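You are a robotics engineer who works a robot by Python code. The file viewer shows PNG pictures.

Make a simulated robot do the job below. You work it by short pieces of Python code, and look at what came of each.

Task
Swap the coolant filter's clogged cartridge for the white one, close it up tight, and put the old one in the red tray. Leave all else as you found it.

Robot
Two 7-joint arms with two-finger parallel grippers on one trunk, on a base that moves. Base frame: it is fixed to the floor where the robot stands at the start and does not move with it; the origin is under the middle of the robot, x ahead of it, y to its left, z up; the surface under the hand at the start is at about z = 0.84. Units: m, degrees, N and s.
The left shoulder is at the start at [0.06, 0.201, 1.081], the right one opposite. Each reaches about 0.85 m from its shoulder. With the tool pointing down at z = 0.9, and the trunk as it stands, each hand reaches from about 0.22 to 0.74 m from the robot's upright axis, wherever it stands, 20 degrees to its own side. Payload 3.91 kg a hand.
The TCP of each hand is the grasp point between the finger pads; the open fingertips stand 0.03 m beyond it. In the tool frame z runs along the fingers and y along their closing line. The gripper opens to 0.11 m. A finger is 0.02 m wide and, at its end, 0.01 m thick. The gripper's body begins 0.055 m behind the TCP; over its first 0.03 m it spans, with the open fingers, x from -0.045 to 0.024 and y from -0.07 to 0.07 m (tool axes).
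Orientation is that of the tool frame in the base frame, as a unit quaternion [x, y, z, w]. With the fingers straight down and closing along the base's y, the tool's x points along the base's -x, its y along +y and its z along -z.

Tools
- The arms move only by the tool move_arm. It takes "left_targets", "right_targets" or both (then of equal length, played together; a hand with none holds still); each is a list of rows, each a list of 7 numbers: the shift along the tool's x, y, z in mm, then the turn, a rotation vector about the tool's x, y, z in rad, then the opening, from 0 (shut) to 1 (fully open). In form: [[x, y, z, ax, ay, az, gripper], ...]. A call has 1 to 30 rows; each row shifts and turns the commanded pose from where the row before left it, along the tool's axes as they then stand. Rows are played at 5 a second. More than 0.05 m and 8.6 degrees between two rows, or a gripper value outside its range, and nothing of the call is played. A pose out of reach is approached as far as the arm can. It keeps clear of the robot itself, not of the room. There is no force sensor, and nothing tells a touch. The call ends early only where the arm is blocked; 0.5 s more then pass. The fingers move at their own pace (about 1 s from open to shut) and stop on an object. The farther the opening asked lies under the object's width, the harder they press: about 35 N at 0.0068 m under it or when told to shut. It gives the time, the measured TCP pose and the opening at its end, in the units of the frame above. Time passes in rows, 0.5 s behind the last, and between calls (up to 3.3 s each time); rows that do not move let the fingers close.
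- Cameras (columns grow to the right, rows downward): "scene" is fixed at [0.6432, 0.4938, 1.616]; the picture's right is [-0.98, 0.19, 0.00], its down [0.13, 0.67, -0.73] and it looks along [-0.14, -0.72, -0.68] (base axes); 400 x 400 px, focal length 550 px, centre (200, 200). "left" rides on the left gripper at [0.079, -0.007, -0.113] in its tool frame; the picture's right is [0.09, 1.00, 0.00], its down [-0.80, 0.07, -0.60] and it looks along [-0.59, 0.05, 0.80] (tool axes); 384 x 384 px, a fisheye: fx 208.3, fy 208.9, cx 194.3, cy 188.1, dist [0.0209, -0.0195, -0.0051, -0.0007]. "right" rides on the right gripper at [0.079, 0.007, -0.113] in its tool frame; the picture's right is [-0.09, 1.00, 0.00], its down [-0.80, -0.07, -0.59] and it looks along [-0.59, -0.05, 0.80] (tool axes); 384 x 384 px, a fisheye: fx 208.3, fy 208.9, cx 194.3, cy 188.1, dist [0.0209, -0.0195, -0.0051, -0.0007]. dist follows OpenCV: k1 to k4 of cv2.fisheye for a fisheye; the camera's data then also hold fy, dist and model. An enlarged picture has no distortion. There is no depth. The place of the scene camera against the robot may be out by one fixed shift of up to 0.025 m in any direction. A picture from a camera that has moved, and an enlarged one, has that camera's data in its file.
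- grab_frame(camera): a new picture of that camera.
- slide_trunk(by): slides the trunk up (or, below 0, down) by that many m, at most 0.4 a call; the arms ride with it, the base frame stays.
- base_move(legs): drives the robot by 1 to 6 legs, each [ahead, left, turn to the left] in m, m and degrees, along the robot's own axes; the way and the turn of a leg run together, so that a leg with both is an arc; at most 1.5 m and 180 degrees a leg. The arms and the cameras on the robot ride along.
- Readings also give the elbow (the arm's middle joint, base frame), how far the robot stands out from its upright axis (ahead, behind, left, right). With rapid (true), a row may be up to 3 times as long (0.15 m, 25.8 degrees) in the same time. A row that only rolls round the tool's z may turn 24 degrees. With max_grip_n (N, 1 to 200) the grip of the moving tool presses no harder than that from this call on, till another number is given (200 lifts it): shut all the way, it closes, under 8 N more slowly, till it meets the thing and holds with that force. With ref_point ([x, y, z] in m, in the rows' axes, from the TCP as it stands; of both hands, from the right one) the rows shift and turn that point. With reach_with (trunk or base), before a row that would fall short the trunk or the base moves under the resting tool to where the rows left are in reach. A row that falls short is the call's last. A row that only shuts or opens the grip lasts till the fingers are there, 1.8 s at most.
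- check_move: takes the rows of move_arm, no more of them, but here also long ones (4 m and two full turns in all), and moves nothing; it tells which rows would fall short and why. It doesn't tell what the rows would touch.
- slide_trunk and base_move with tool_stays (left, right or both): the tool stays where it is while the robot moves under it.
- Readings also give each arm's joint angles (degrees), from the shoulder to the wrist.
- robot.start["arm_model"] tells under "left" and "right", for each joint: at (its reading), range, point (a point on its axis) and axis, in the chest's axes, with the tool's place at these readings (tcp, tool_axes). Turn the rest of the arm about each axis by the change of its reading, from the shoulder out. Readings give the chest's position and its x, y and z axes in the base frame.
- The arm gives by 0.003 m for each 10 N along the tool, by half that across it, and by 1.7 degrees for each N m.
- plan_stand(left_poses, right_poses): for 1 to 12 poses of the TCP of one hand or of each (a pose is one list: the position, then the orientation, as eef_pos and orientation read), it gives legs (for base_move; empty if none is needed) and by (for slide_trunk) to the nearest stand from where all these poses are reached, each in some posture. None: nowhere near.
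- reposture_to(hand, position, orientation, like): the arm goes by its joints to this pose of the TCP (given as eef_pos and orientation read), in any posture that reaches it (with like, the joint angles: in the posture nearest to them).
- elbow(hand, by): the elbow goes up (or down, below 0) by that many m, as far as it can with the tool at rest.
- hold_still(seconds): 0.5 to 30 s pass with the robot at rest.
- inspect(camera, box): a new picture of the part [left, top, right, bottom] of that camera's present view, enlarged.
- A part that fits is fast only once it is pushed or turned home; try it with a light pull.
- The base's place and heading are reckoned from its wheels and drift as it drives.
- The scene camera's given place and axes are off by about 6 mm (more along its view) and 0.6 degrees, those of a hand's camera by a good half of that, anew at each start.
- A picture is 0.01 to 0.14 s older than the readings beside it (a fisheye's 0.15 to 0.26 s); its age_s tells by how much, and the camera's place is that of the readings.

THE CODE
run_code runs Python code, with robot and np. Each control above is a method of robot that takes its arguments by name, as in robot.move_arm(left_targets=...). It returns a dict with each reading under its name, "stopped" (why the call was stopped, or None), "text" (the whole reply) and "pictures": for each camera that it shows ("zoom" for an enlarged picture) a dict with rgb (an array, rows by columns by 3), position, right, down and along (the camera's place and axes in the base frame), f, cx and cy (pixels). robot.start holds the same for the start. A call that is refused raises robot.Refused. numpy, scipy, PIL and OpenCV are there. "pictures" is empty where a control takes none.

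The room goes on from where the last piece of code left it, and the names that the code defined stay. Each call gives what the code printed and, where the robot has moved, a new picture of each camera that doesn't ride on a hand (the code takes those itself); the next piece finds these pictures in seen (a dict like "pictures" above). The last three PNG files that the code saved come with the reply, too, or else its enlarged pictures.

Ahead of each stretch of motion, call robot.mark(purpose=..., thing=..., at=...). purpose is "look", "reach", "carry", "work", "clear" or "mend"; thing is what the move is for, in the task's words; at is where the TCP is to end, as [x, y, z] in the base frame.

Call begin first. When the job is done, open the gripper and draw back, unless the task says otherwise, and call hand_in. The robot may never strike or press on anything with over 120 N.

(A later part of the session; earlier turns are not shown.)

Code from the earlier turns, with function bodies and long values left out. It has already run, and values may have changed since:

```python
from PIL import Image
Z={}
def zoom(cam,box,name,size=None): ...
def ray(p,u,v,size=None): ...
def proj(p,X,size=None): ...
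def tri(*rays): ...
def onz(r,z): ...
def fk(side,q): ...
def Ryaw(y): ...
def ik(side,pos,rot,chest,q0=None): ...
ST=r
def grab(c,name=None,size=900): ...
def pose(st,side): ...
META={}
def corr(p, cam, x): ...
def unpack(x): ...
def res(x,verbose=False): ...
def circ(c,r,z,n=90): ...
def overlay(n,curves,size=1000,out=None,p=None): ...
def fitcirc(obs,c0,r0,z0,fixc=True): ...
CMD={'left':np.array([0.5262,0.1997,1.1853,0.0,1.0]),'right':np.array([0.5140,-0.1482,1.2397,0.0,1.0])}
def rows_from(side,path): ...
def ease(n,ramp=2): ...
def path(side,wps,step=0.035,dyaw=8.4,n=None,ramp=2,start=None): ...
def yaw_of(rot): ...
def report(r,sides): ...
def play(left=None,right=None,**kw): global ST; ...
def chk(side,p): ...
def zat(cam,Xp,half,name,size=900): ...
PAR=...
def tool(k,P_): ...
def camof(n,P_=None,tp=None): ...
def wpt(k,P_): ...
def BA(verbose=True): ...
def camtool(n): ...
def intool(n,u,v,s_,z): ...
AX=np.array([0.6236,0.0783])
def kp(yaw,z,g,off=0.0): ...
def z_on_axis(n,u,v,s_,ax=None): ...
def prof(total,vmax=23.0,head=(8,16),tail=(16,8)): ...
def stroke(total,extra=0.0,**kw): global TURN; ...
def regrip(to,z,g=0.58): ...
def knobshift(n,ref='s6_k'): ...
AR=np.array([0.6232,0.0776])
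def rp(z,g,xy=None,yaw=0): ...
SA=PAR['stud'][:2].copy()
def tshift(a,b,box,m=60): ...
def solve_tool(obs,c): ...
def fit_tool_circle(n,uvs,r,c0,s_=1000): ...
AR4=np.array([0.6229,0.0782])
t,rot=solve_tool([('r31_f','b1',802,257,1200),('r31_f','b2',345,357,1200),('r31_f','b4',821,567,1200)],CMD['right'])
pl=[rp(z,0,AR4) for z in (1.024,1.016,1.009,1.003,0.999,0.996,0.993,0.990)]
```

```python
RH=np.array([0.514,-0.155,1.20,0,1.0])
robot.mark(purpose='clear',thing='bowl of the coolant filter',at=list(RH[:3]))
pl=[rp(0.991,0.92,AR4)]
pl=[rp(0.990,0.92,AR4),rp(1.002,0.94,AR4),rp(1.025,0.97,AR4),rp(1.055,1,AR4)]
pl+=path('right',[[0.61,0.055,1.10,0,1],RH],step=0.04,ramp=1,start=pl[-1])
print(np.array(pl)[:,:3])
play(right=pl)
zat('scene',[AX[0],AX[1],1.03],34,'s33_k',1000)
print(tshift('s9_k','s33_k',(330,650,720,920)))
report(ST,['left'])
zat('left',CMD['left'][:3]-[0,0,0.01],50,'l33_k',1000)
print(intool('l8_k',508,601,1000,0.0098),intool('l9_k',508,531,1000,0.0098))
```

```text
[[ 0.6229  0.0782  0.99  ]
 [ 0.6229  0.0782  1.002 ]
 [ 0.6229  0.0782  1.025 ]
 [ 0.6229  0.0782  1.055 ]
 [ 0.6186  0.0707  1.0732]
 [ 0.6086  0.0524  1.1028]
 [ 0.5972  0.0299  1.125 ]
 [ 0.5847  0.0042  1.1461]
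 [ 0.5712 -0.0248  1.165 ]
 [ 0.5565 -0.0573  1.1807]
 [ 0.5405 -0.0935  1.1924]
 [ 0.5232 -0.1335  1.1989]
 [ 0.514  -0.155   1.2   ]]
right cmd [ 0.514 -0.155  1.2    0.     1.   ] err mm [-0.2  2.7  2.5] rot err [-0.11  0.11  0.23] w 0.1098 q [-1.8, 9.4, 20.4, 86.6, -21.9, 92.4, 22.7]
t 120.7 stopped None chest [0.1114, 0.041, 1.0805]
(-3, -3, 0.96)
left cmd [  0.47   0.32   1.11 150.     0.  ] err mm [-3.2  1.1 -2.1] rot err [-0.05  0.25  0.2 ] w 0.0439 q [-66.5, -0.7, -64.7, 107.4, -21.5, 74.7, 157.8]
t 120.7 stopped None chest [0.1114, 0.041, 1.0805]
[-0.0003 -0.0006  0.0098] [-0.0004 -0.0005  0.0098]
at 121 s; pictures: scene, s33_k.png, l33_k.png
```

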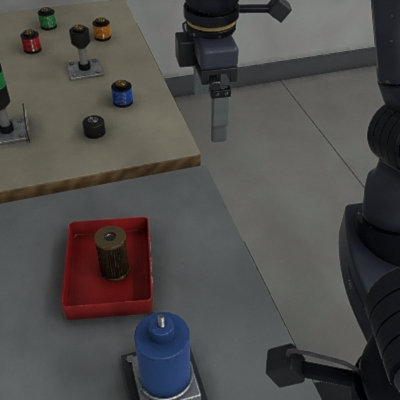

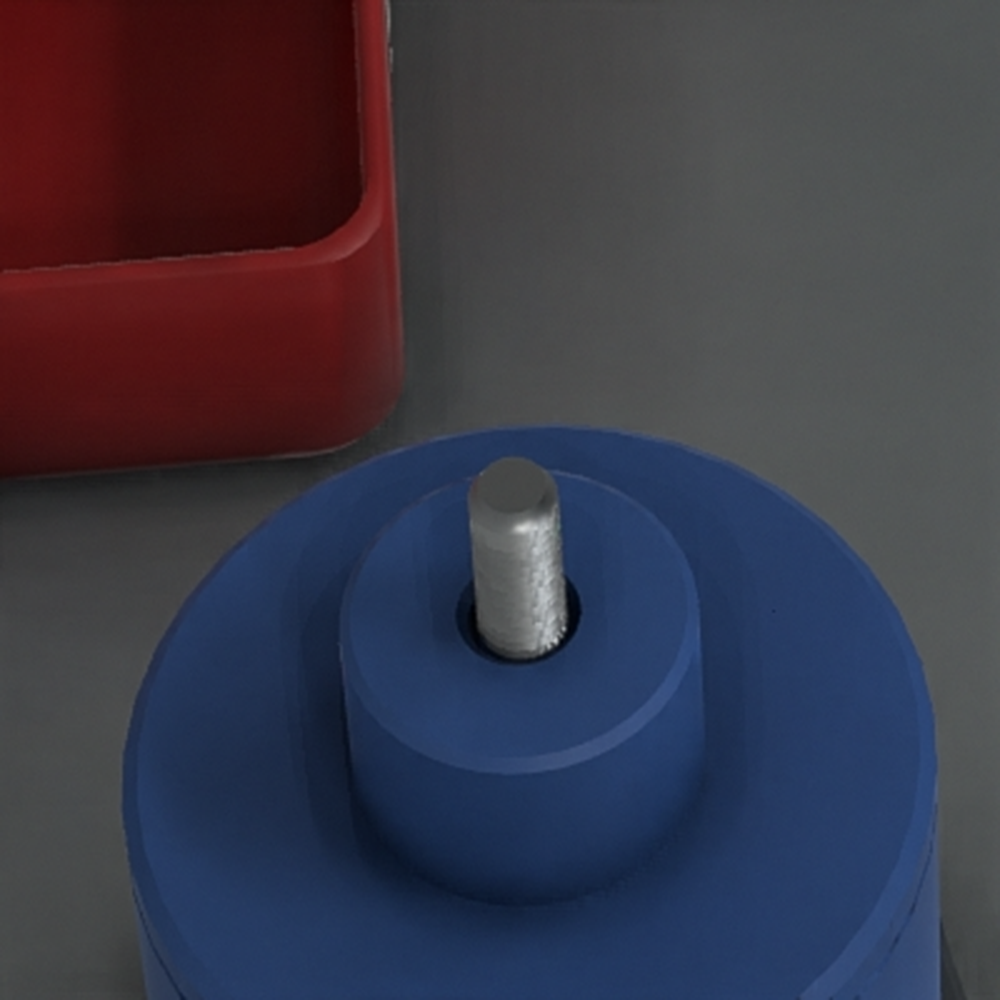

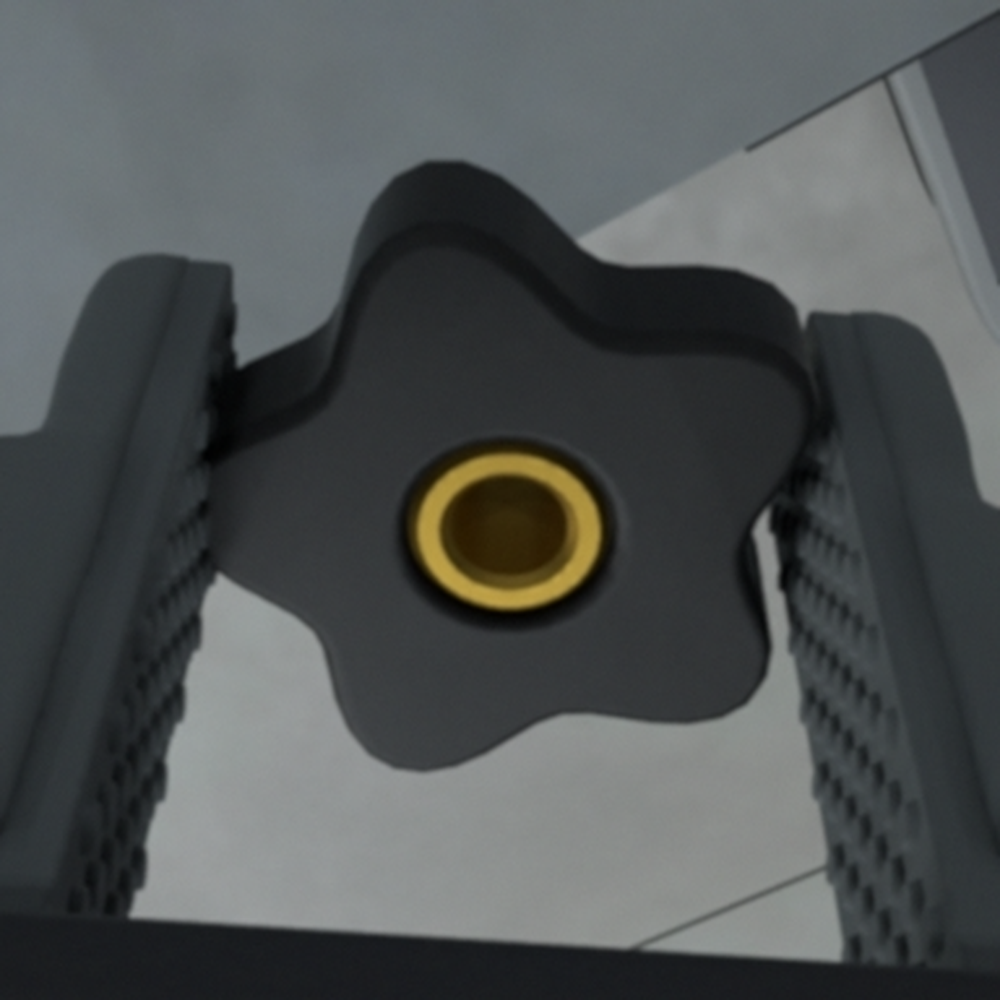

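```python
robot.mark(purpose='carry',thing='knob of the coolant filter',at=[AX[0],AX[1],1.052])
pl=path('left',[[0.60,0.115,1.102,150,0],kp(150,1.082,0)],step=0.04,ramp=2)
pl+=[kp(150,1.076,0),kp(150,1.073,0)]
print(np.array(pl)[:,:3]);chk('left',pl)
play(left=pl)
zat('left',[AX[0],AX[1],0.99],75,'l34_k',1200)
zat('right',[AX[0],AX[1],1.02],36,'r34_k',1000)
zat('scene',[AX[0],AX[1],1.03],34,'s34_k',1000)
```

```text
[[0.4779 0.3075 1.11  ]
 [0.4934 0.2827 1.1098]
 [0.5163 0.2465 1.1092]
 [0.5387 0.2113 1.1082]
 [0.5606 0.1768 1.1066]
 [0.5821 0.143  1.1044]
 [0.6033 0.1099 1.101 ]
 [0.6169 0.0887 1.0892]
 [0.6236 0.0783 1.082 ]
 [0.6236 0.0783 1.076 ]
 [0.6236 0.0783 1.073 ]]
every row is in reach
left cmd [  0.6236   0.0783   1.073  150.       0.    ] err mm [-0.9  1.8  0.3] rot err [0.03 0.11 0.2 ] w 0.0439 q [-51.5, 47.7, -46.0, 73.8, 13.2, 75.0, 160.9]
t 123.8 stopped None chest [0.1116, 0.0393, 1.0804]
at 124 s; pictures: scene, l34_k.png, r34_k.png, s34_k.png
```

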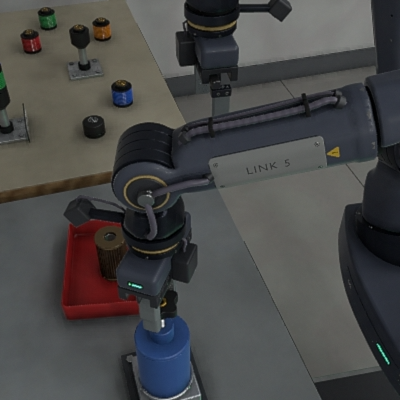

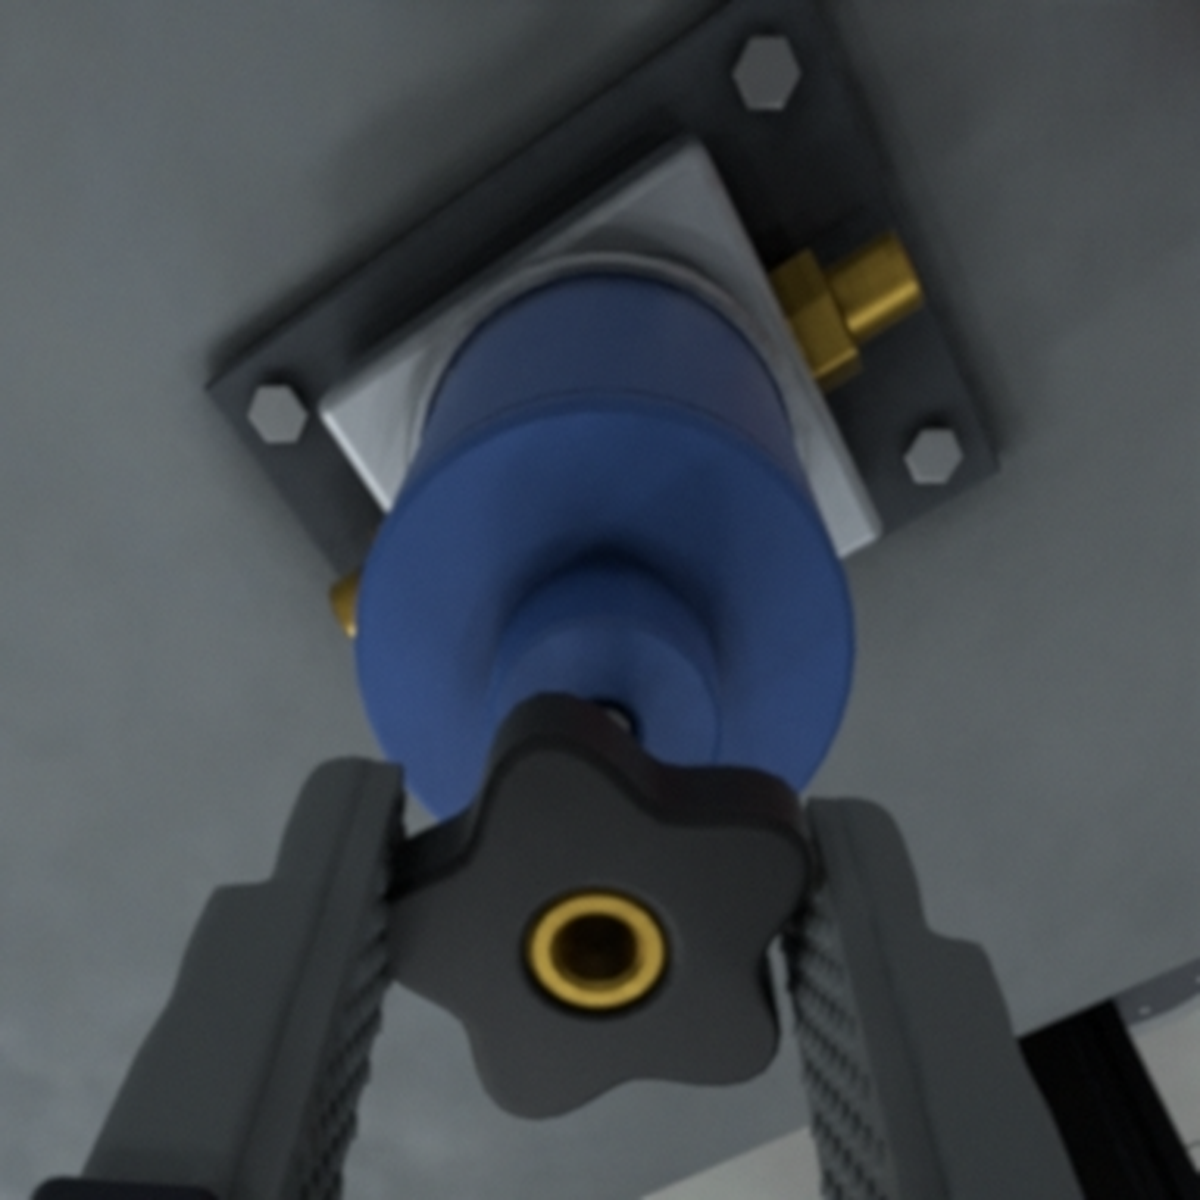

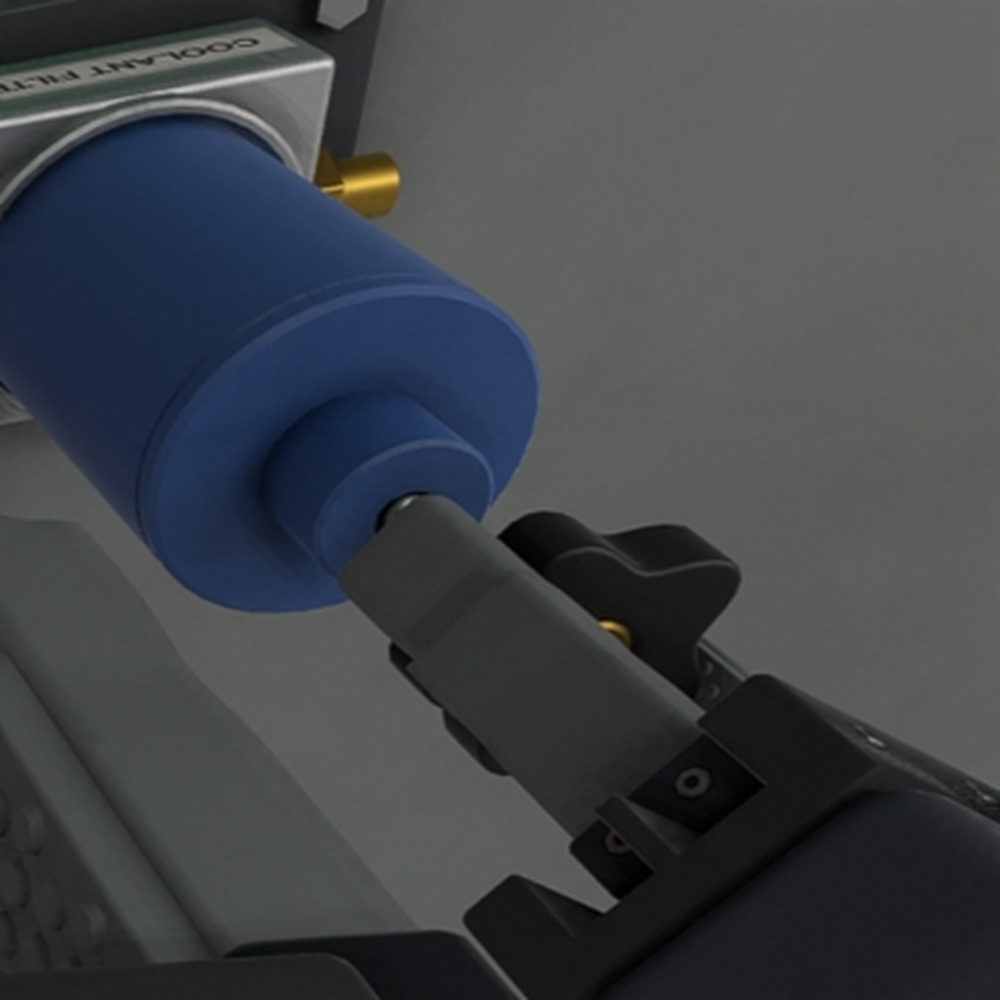

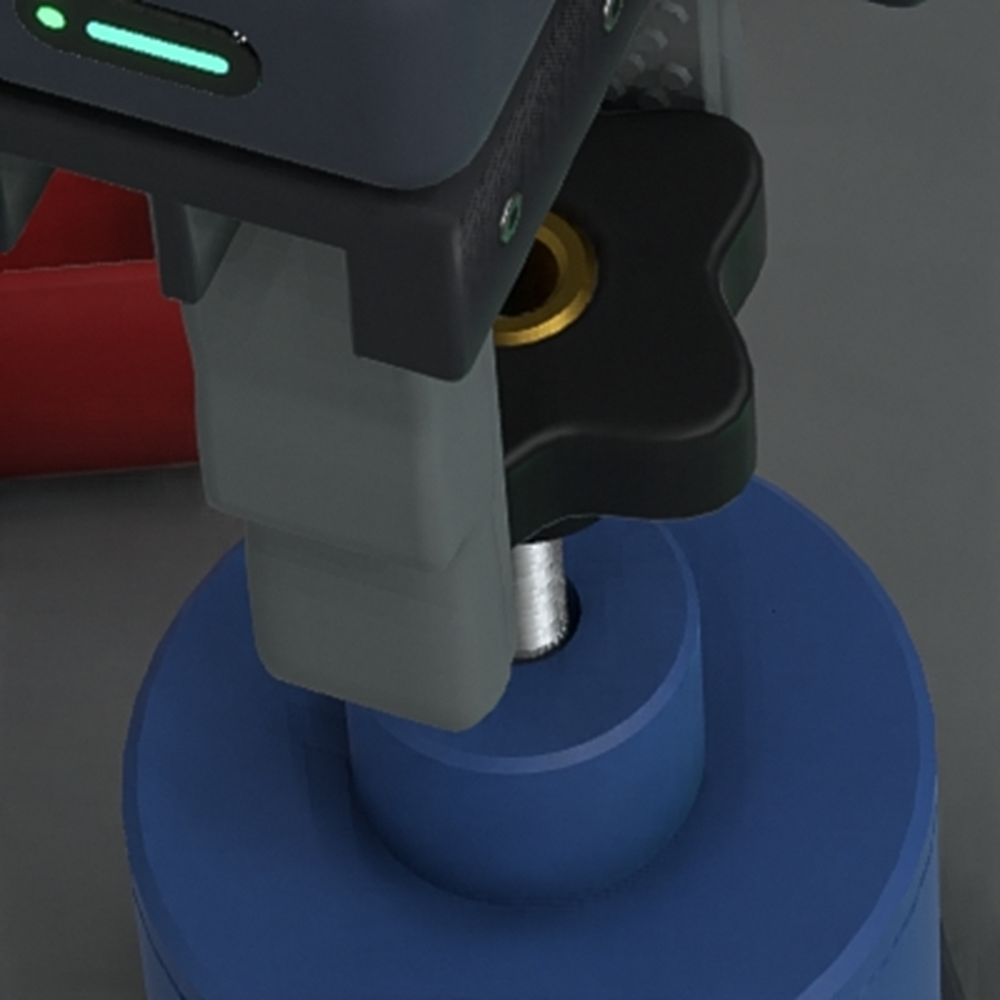

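```python
t,rot=solve_tool([('l34_k','b3',767,74,1200),('l34_k','b4',277,413,1200),('l34_k','b2',933,456,1200)],CMD['left'])
kt=intool('l34_k',597,951,1200,0.0098);print(kt,'knob top',t+rot.apply(kt),PAR['knob'],PAR['stud'])
# scene: brass ring right edge & bottom edge
for n,ur,vr,ub,vb in [('s7_k',597,425,515,499),('s8_k',603,398,522,473),('s34_k',599,268,515,346),('s4_k',596,452,512,526)]:
    print(n,z_on_axis(n,ur-86,vb-74,1000), ray(camof(n),ur-86,vb-74,1000)[1])
o,d=ray(camof('s34_k'),599-88,346-76,1000);print(onz((o,d),(t+rot.apply(kt))[2]))
print(fit_tool_circle('l34_k',[(356,650),(855,640),(600,400),(420,475),(780,465),(400,790),(810,785)],0.0367,[0,0,0.08],1200))
```

```text
true-cmd mm [-0.5 -0.6  2.7] rot [ 0.01 -0.01  0.07] rms 0.26
[-0.0006 -0.0005  0.0098] knob top [0.6228 0.0784 1.0659] [0.6234 0.0785 1.0371] [0.6237 0.0779 1.0326]
s7_k (np.float64(1.04195), np.float64(7e-05)) [-0.0469 -0.5812 -0.8124]
s8_k (np.float64(1.04559), np.float64(0.0006)) [-0.048  -0.5836 -0.8106]
s34_k (np.float64(1.06342), np.float64(0.00102)) [-0.0497 -0.5957 -0.8017]
s4_k (np.float64(1.03807), np.float64(0.00033)) [-0.0463 -0.5787 -0.8142]
[0.6227 0.0802 1.0659]
(array([ 0.0007, -0.0003,  0.0832]), array([-0.56, -0.25, -0.06,  0.03,  0.42,  0.52, -0.13]))
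at 124 s; pictures: none, as the robot has not moved
```

```python
AX=np.array([0.6243,0.0778])
play(left=[kp(150,z,0) for z in (1.071,1.067,1.063,1.059)])
zat('left',[AX[0],AX[1],0.99],75,'l35_k',1200)
zat('scene',[0.6236,0.0783,1.03],34,'s35_k',1000)
def kshift(n,ref='s7_k',box=(540,390,735,630)): return tshift(ref,n,box,200)
print(kshift('s8_k'),kshift('s35_k'))
```

```text
left cmd [  0.6243   0.0778   1.059  150.       0.    ] err mm [-1.6  1.   3.1] rot err [0.03 0.11 0.2 ] w 0.0439 q [-51.3, 48.4, -45.7, 75.4, 13.6, 72.8, 160.7]
t 124.9 stopped None chest [0.1119, 0.0392, 1.0804]
(6, -26, 0.99) (4, -62, 0.99)
at 125 s; pictures: scene, l35_k.png, s35_k.png
```

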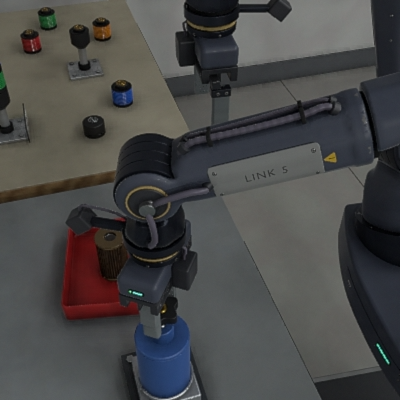

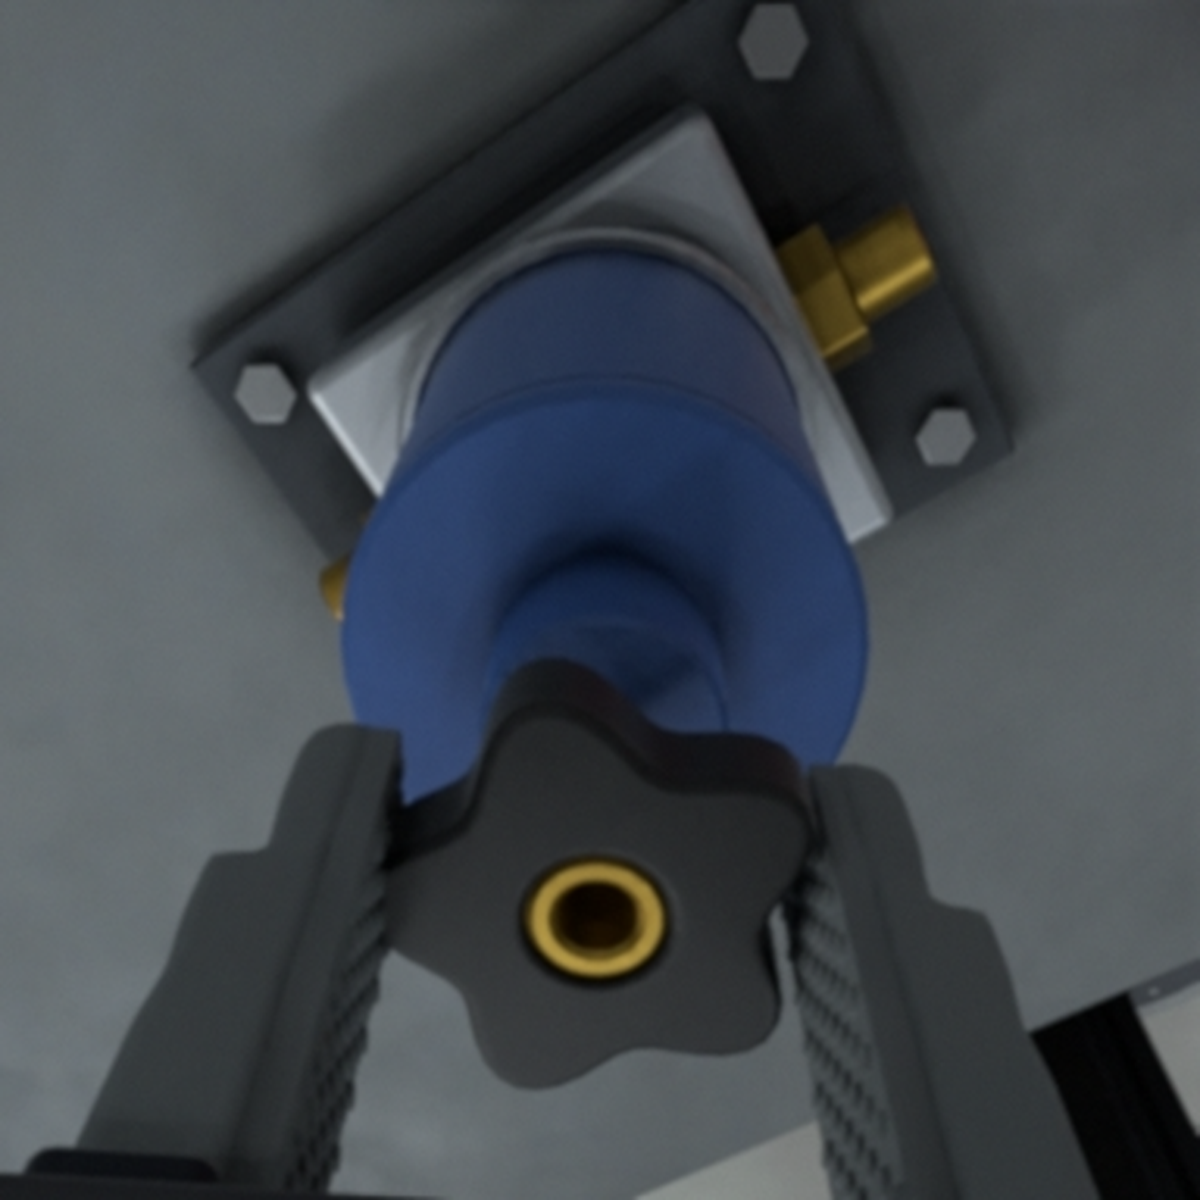

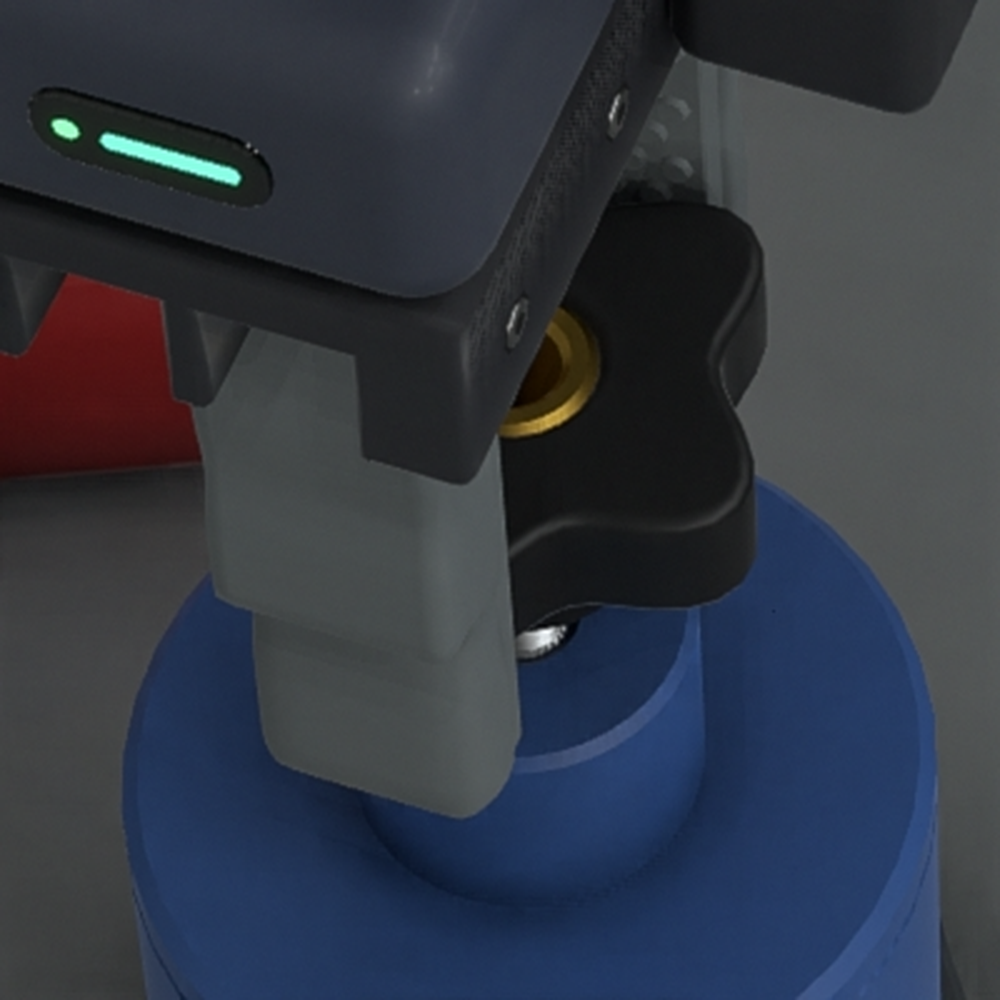

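```python
t,rot=solve_tool([('l35_k','b3',773,42,1200),('l35_k','b4',265,395,1200),('l35_k','b2',946,436,1200)],CMD['left'])
print(t+rot.apply(intool('l35_k',596,918,1200,0.0098)))
play(left=[kp(150,z,0) for z in (1.056,1.053,1.050,1.048)])
zat('left',[AX[0],AX[1],0.99],75,'l36_k',1200)
zat('scene',[0.6236,0.0783,1.03],34,'s36_k',1000)
print(kshift('s36_k'))
```

```text
true-cmd mm [-0.2 -0.2  5.2] rot [-0.01  0.   -0.08] rms 0.37
[0.624  0.0783 1.0544]
left cmd [  0.6243   0.0778   1.048  150.       0.    ] err mm [-0.1  0.4  5.3] rot err [ 0.11 -0.03  0.09] w 0.0439 q [-50.9, 48.9, -45.4, 76.2, 13.9, 71.4, 160.4]
t 125.9 stopped None chest [0.1116, 0.0392, 1.0806]
(0, -1, 0.99)
at 126 s; pictures: scene, l36_k.png, s36_k.png
```

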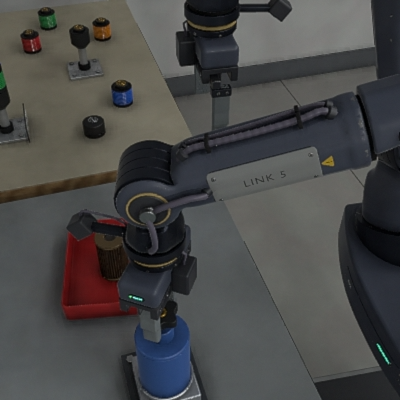

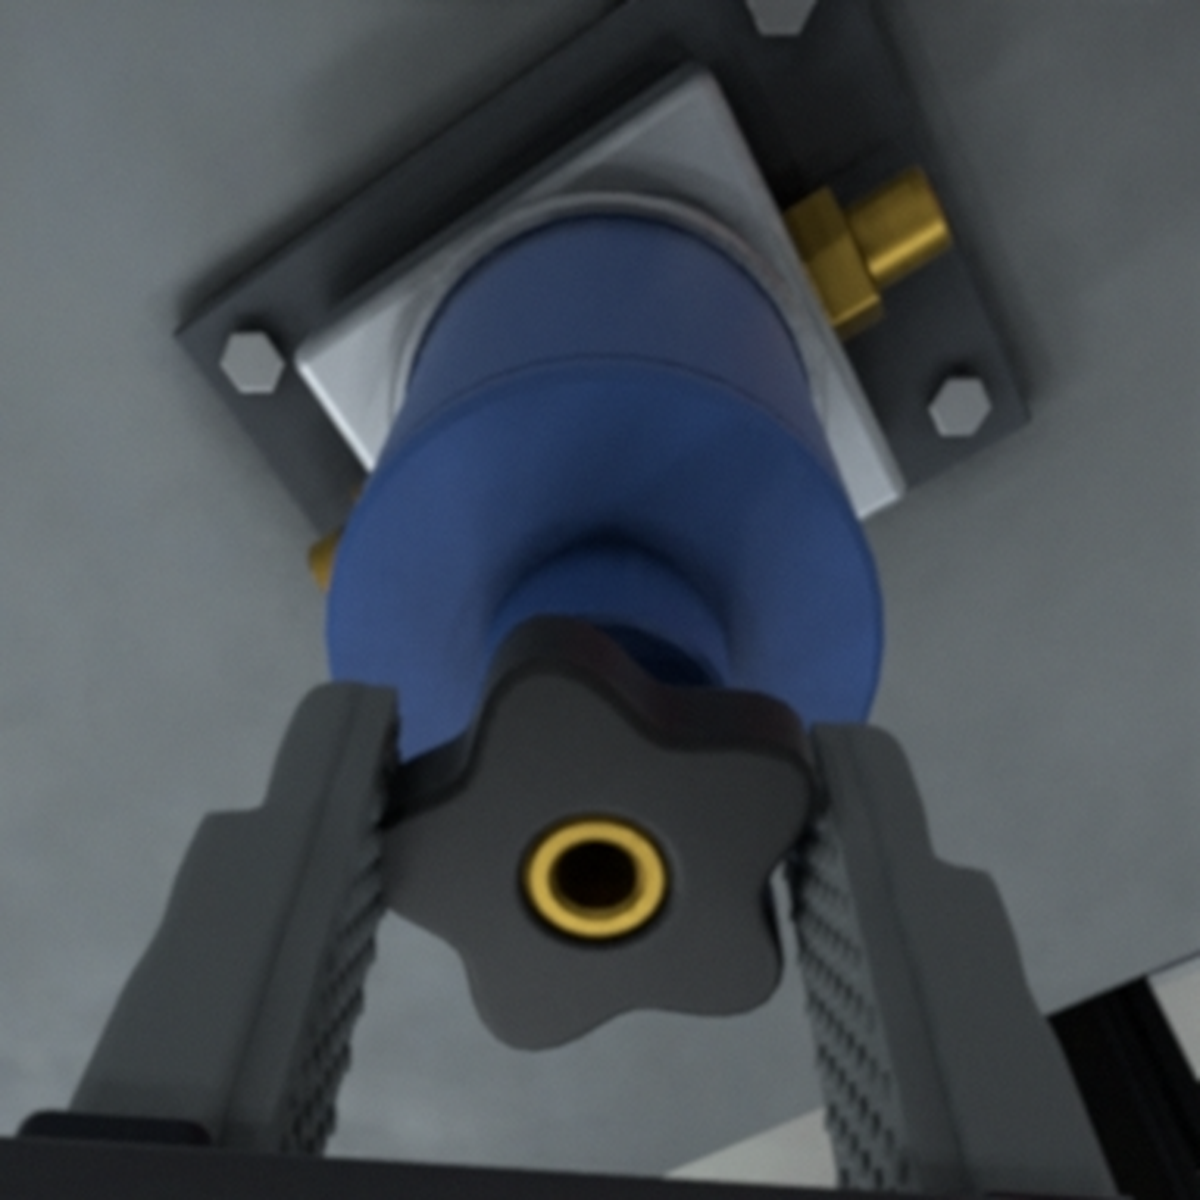

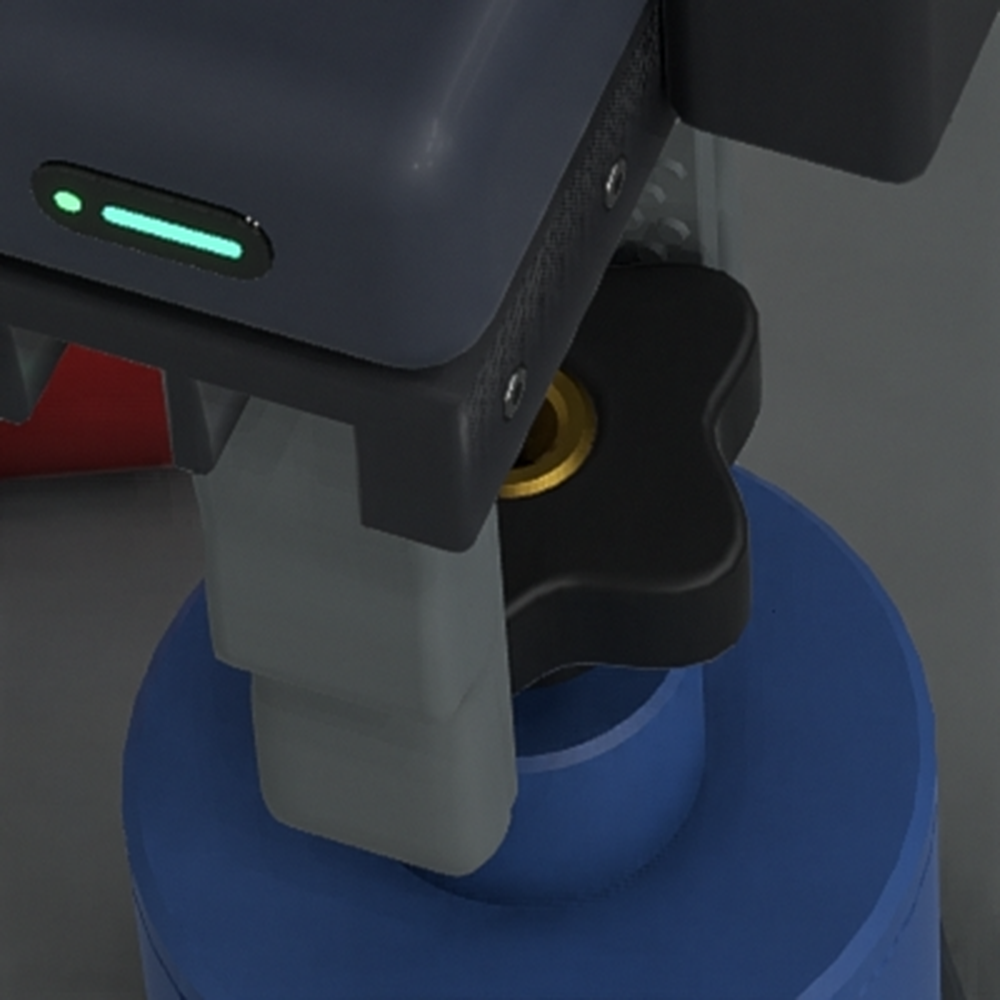

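```python
robot.mark(purpose='work',thing='knob of the coolant filter (screw down)',at=[AX[0],AX[1],1.049])
A0=AX.copy();A1=np.array([0.6238,0.0781])
ds=prof(-360,head=(6,12,18))
pl=[]
for d in ds:
    f_=-d/360;AX=A0+(A1-A0)*f_
    pl.append(kp(150+d,1.048+0.001*max(0,2*f_-1),0))
play(left=pl);DOWN=360
zat('left',[AX[0],AX[1],0.99],75,'l37_k',1200)
zat('scene',[0.6236,0.0783,1.03],34,'s37_k',1000)
print(kshift('s37_k'))
```

```text
left cmd [   0.6238    0.0781    1.049  -210.        0.    ] err mm [-0.7 -0.2  2.6] rot err [ 0.08 -0.14 -0.27] w 0.0439 q [-5.9, 45.3, 33.4, 76.4, -40.6, 79.8, -163.9]
t 130.1 stopped None chest [0.1121, 0.0396, 1.0804]
(0, 7, 0.95)
at 130 s; pictures: scene, l37_k.png, s37_k.png
```

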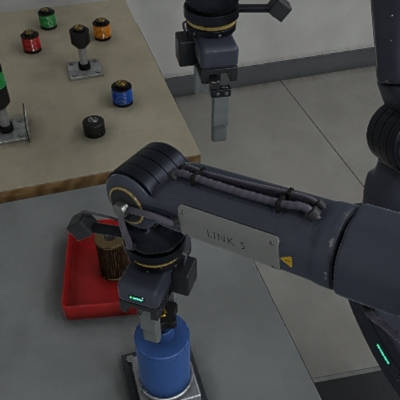

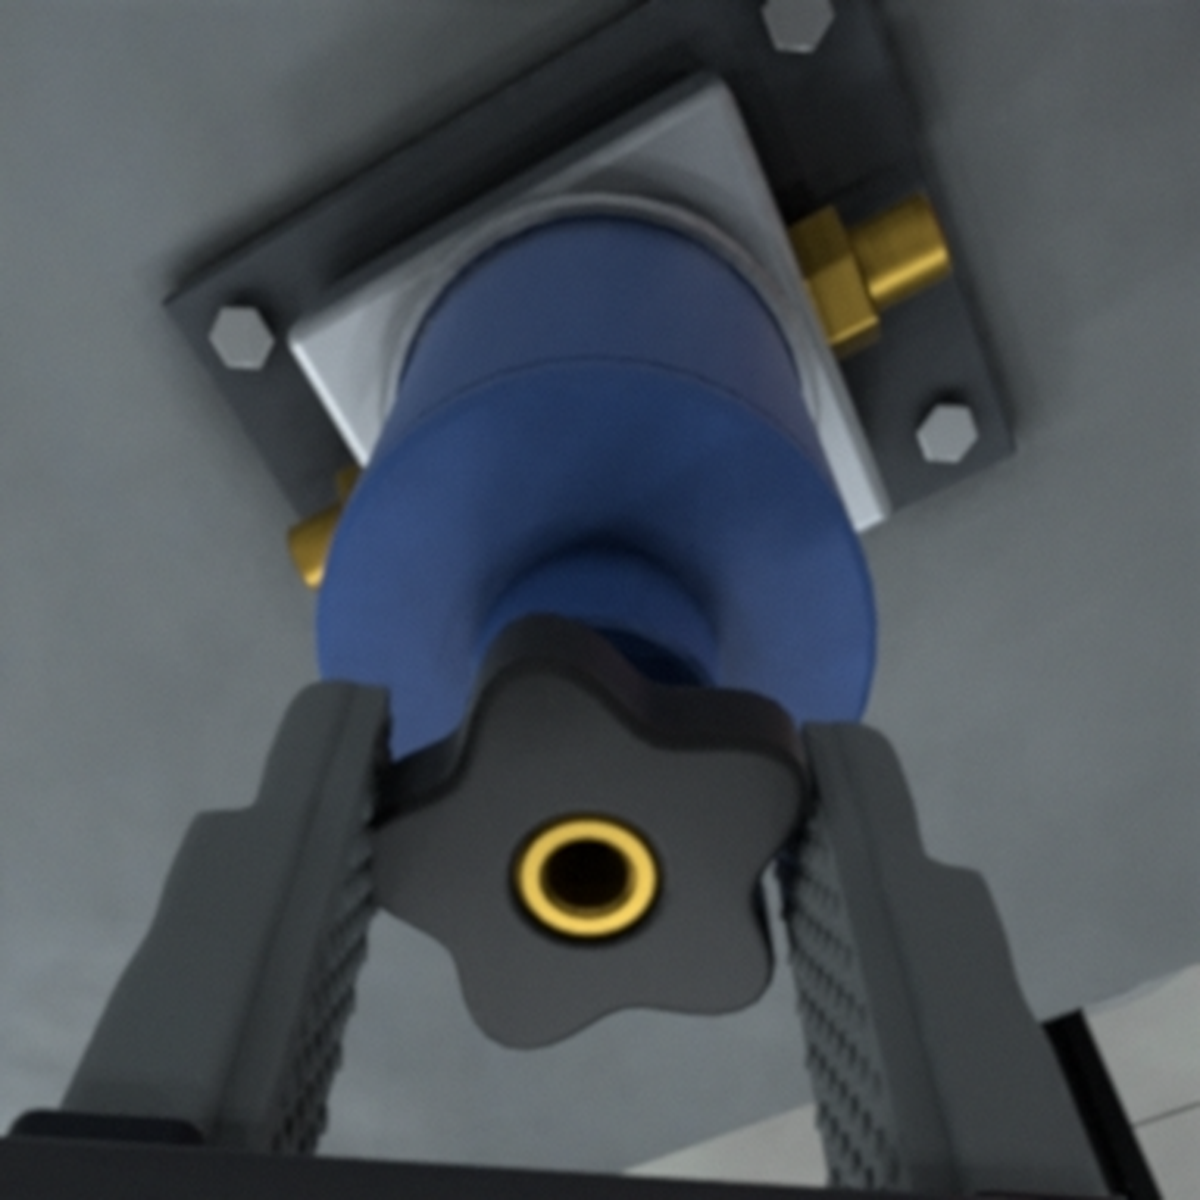

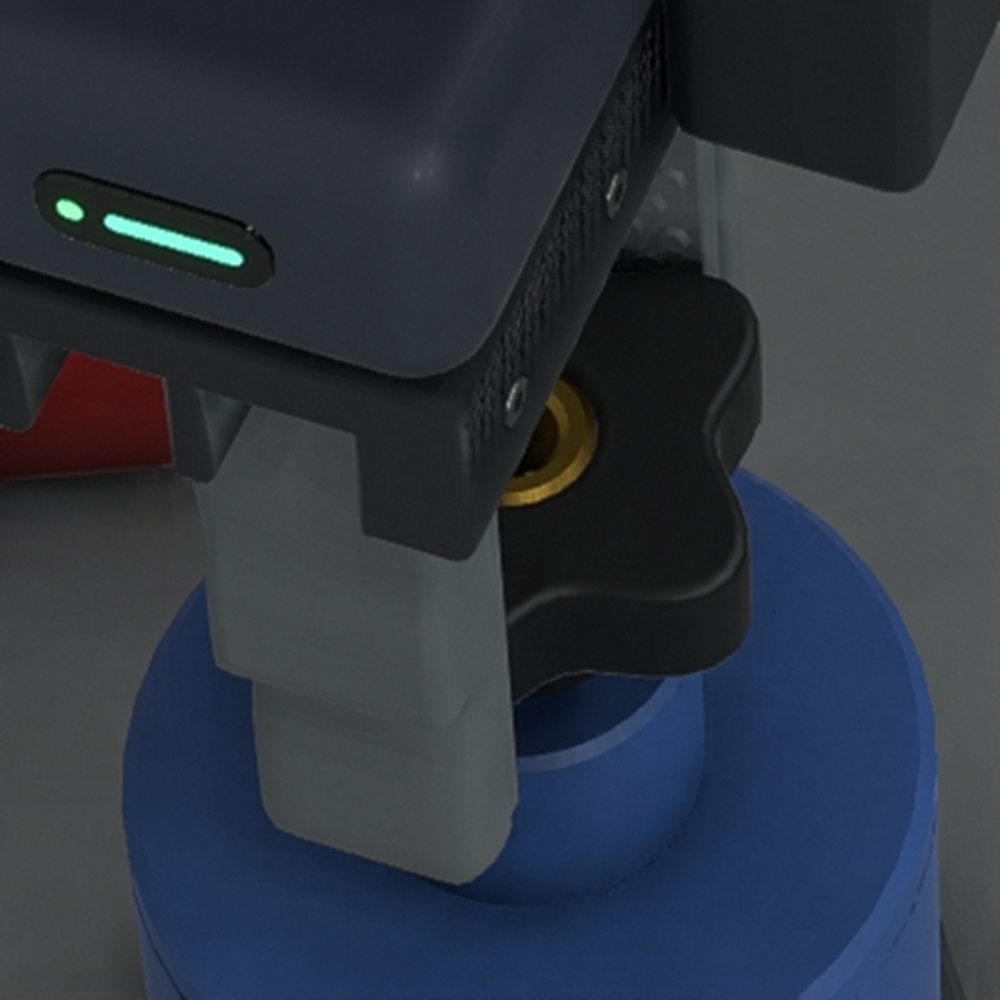

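```python
def regrip2(to,z,g=0.58):
    c=CMD['left'];y0=c[3];z0=c[2]
    ys=y0+prof(to-y0)
    pl=[kp(y0,z0,g)]+[kp(y,z0+(z-z0)*(y-y0)/(to-y0),g) for y in ys]+[kp(to,z,0)]
    return play(left=pl)
AX=np.array([0.6238,0.0781])
for i,(z,exp) in enumerate([(1.0505,15),(1.0493,24)]):
    robot.mark(purpose='work',thing='knob of the coolant filter (screw down)',at=[AX[0],AX[1],z-0.0015])
    regrip2(150,z)
    r=stroke(-360,extra=-0.0003);DOWN+=360
    zat('scene',[0.6236,0.0783,1.03],34,f's{38+i}_k',1000)
    sh=kshift(f's{38+i}_k');print(DOWN,sh)
    if r['stopped'] or abs(sh[1]-exp)>3: break
zat('left',[AX[0],AX[1],0.99],75,'l39_k',1200)
```

```text
left cmd [  0.6238   0.0781   1.0505 150.       0.    ] err mm [-1.1  1.3  3.6] rot err [0.31 0.27 0.45] w 0.0439 q [-50.6, 48.8, -44.7, 76.0, 13.1, 71.6, 161.2]
t 135.9 stopped None chest [0.1116, 0.0395, 1.0804]
left cmd [   0.6238    0.0781    1.049  -210.        0.    ] err mm [-0.5  2.4  1.4] rot err [ 0.14  0.08 -0.27] w 0.0439 q [-5.6, 45.5, 33.9, 76.3, -40.9, 80.0, -163.8]
t 139.9 stopped None chest [0.1118, 0.0395, 1.0804]
720 (0, 16, 0.96)
left cmd [  0.6238   0.0781   1.0493 150.       0.    ] err mm [-0.7  2.5  0.7] rot err [-0.   -0.   -0.13] w 0.0439 q [-51.1, 49.1, -45.7, 76.6, 14.2, 71.1, 160.0]
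t 146.1 stopped None chest [0.1112, 0.0394, 1.0811]
left cmd [   0.6238    0.0781    1.0477 -210.        0.    ] err mm [-0.9 -0.2  2.5] rot err [0.03 0.11 0.2 ] w 0.0439 q [-5.8, 45.4, 33.2, 76.6, -40.6, 79.4, -163.6]
t 150.1 stopped None chest [0.1109, 0.0398, 1.0812]
1080 (1, 24, 0.94)
at 150 s; pictures: scene, s38_k.png, s39_k.png, l39_k.png
```

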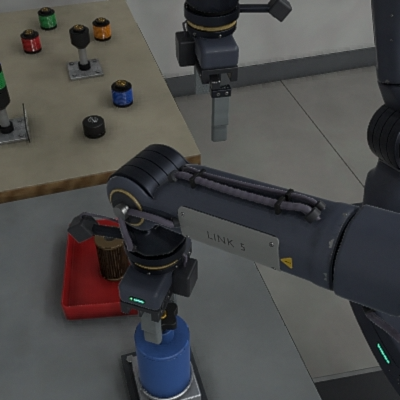

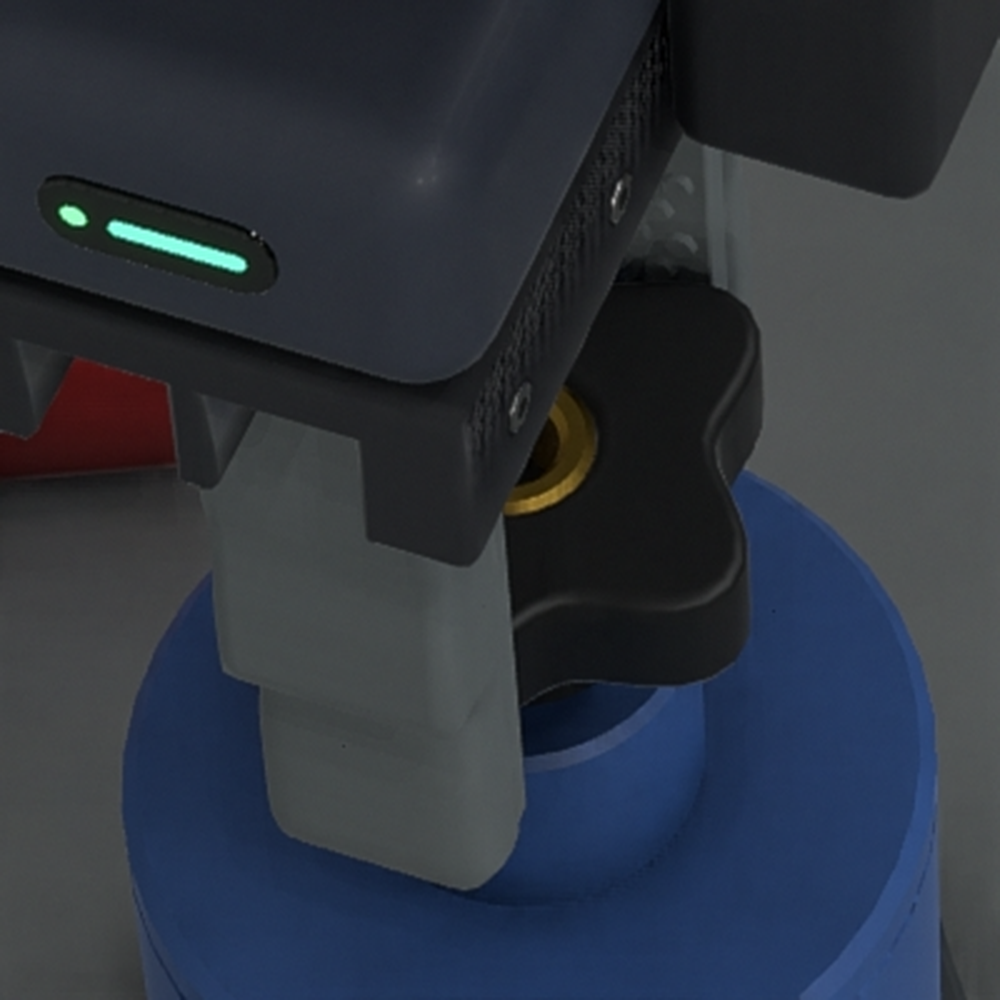

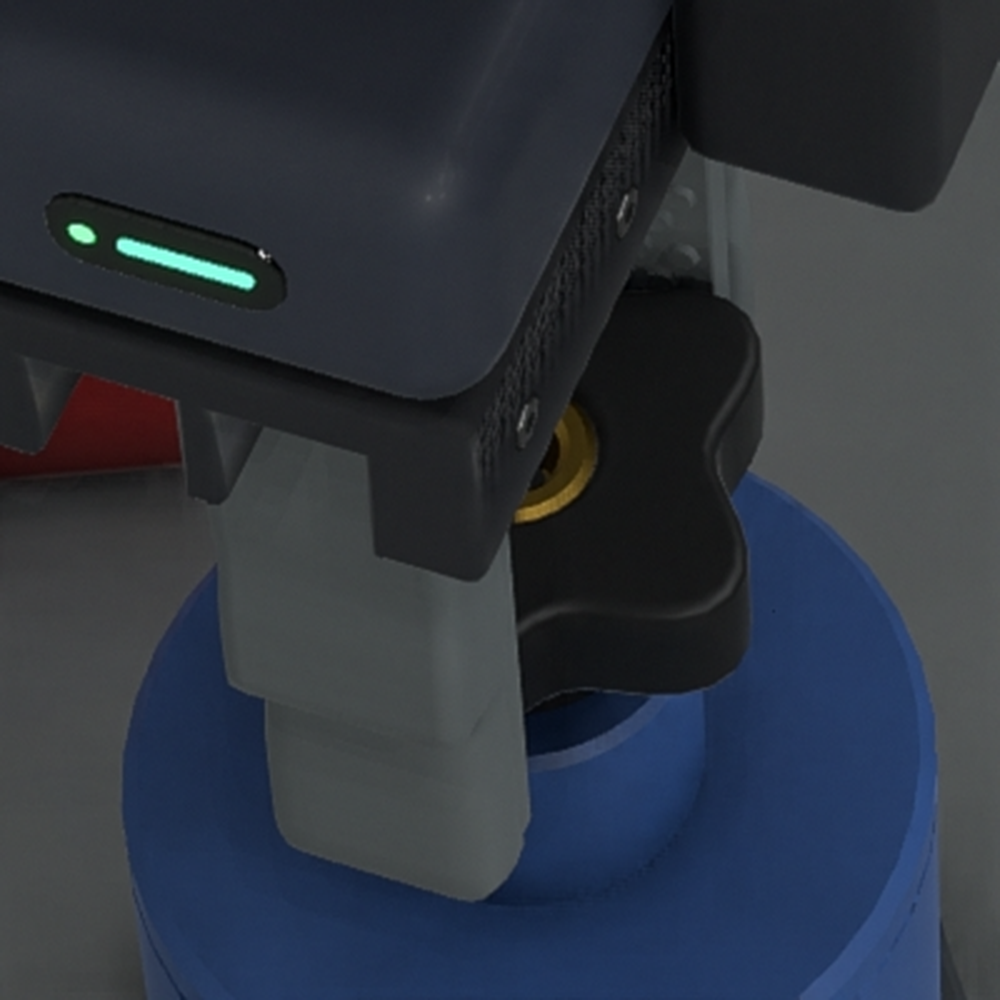

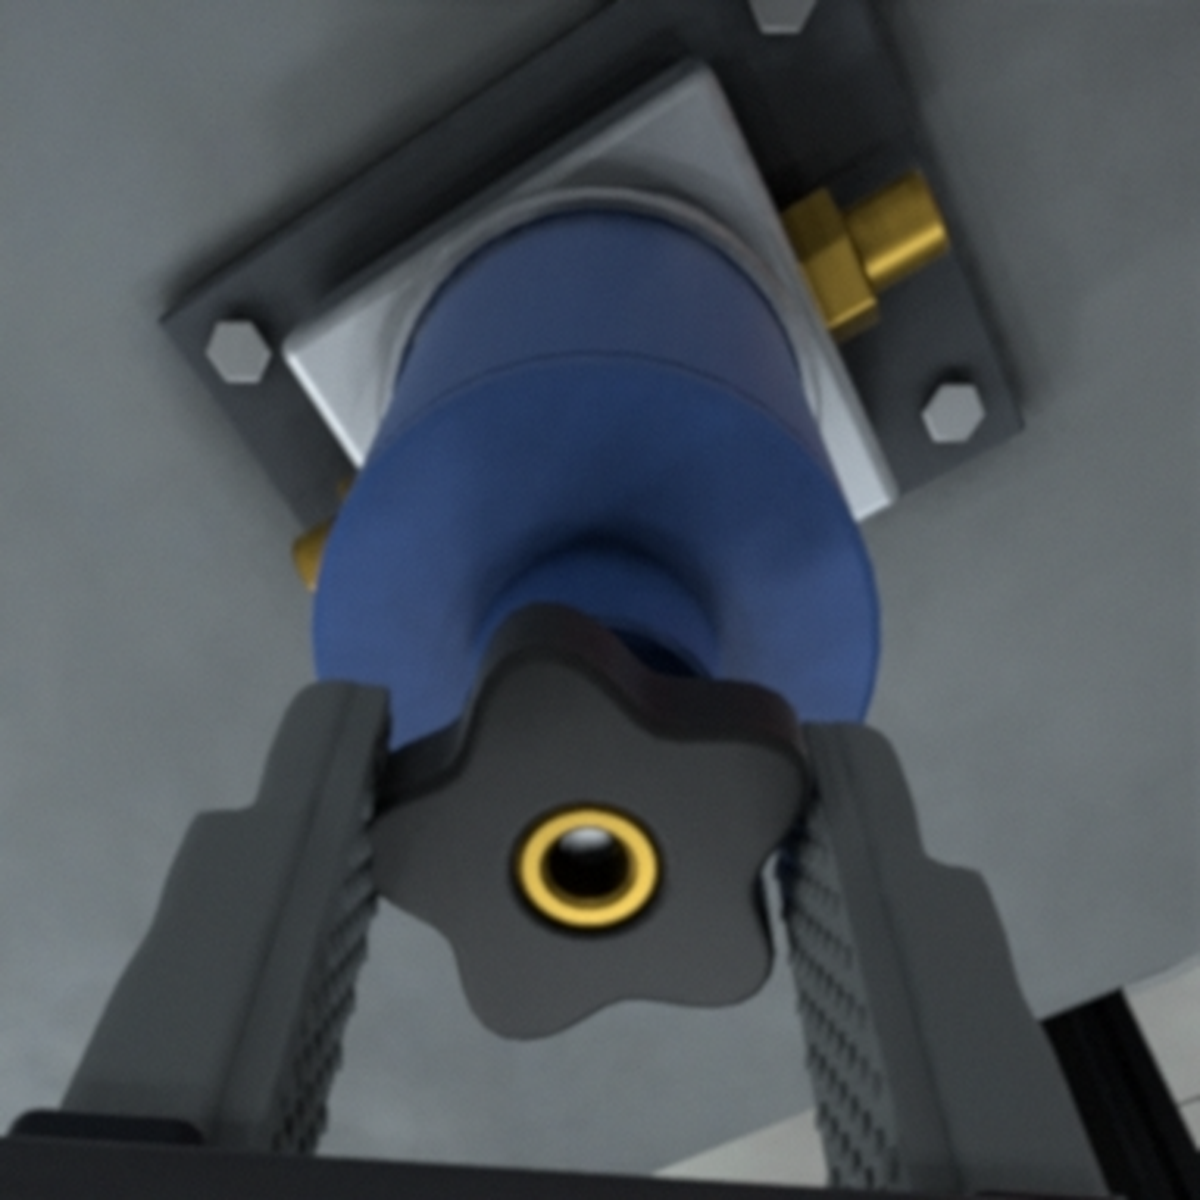

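```python
robot.mark(purpose='work',thing='knob of the coolant filter (tighten)',at=[AX[0],AX[1],1.0467])
regrip2(150,1.0478)
r=stroke(-300,tail=(16,10,6));DOWN+=300
def kview(n):
    r=robot.inspect(camera='left',box=[139,109,239,209]);Z[n]=r['pictures']['zoom'];META[n]=('left',ST,1)
    Image.fromarray(Z[n]['rgb']).resize((1000,1000),Image.LANCZOS).save(n+'.png')
kview('l40_k')
zat('scene',[0.6236,0.0783,1.03],34,'s40_k',1000)
```

```text
left cmd [  0.6238   0.0781   1.0478 150.       0.    ] err mm [-0.8 -0.2  1.9] rot err [0.06 0.22 0.09] w 0.0439 q [-50.5, 48.9, -44.8, 76.6, 13.6, 70.8, 160.5]
t 156.0 stopped None chest [0.1109, 0.0391, 1.0811]
left cmd [   0.6238    0.0781    1.0468 -150.        0.    ] err mm [-0.6 -0.5  0.5] rot err [-0.03  0.11 -0.23] w 0.0439 q [-11.6, 43.2, 22.5, 76.8, -33.5, 76.0, -108.2]
t 159.6 stopped None chest [0.111, 0.0393, 1.0811]
at 160 s; pictures: scene, l40_k.png, s40_k.png
```

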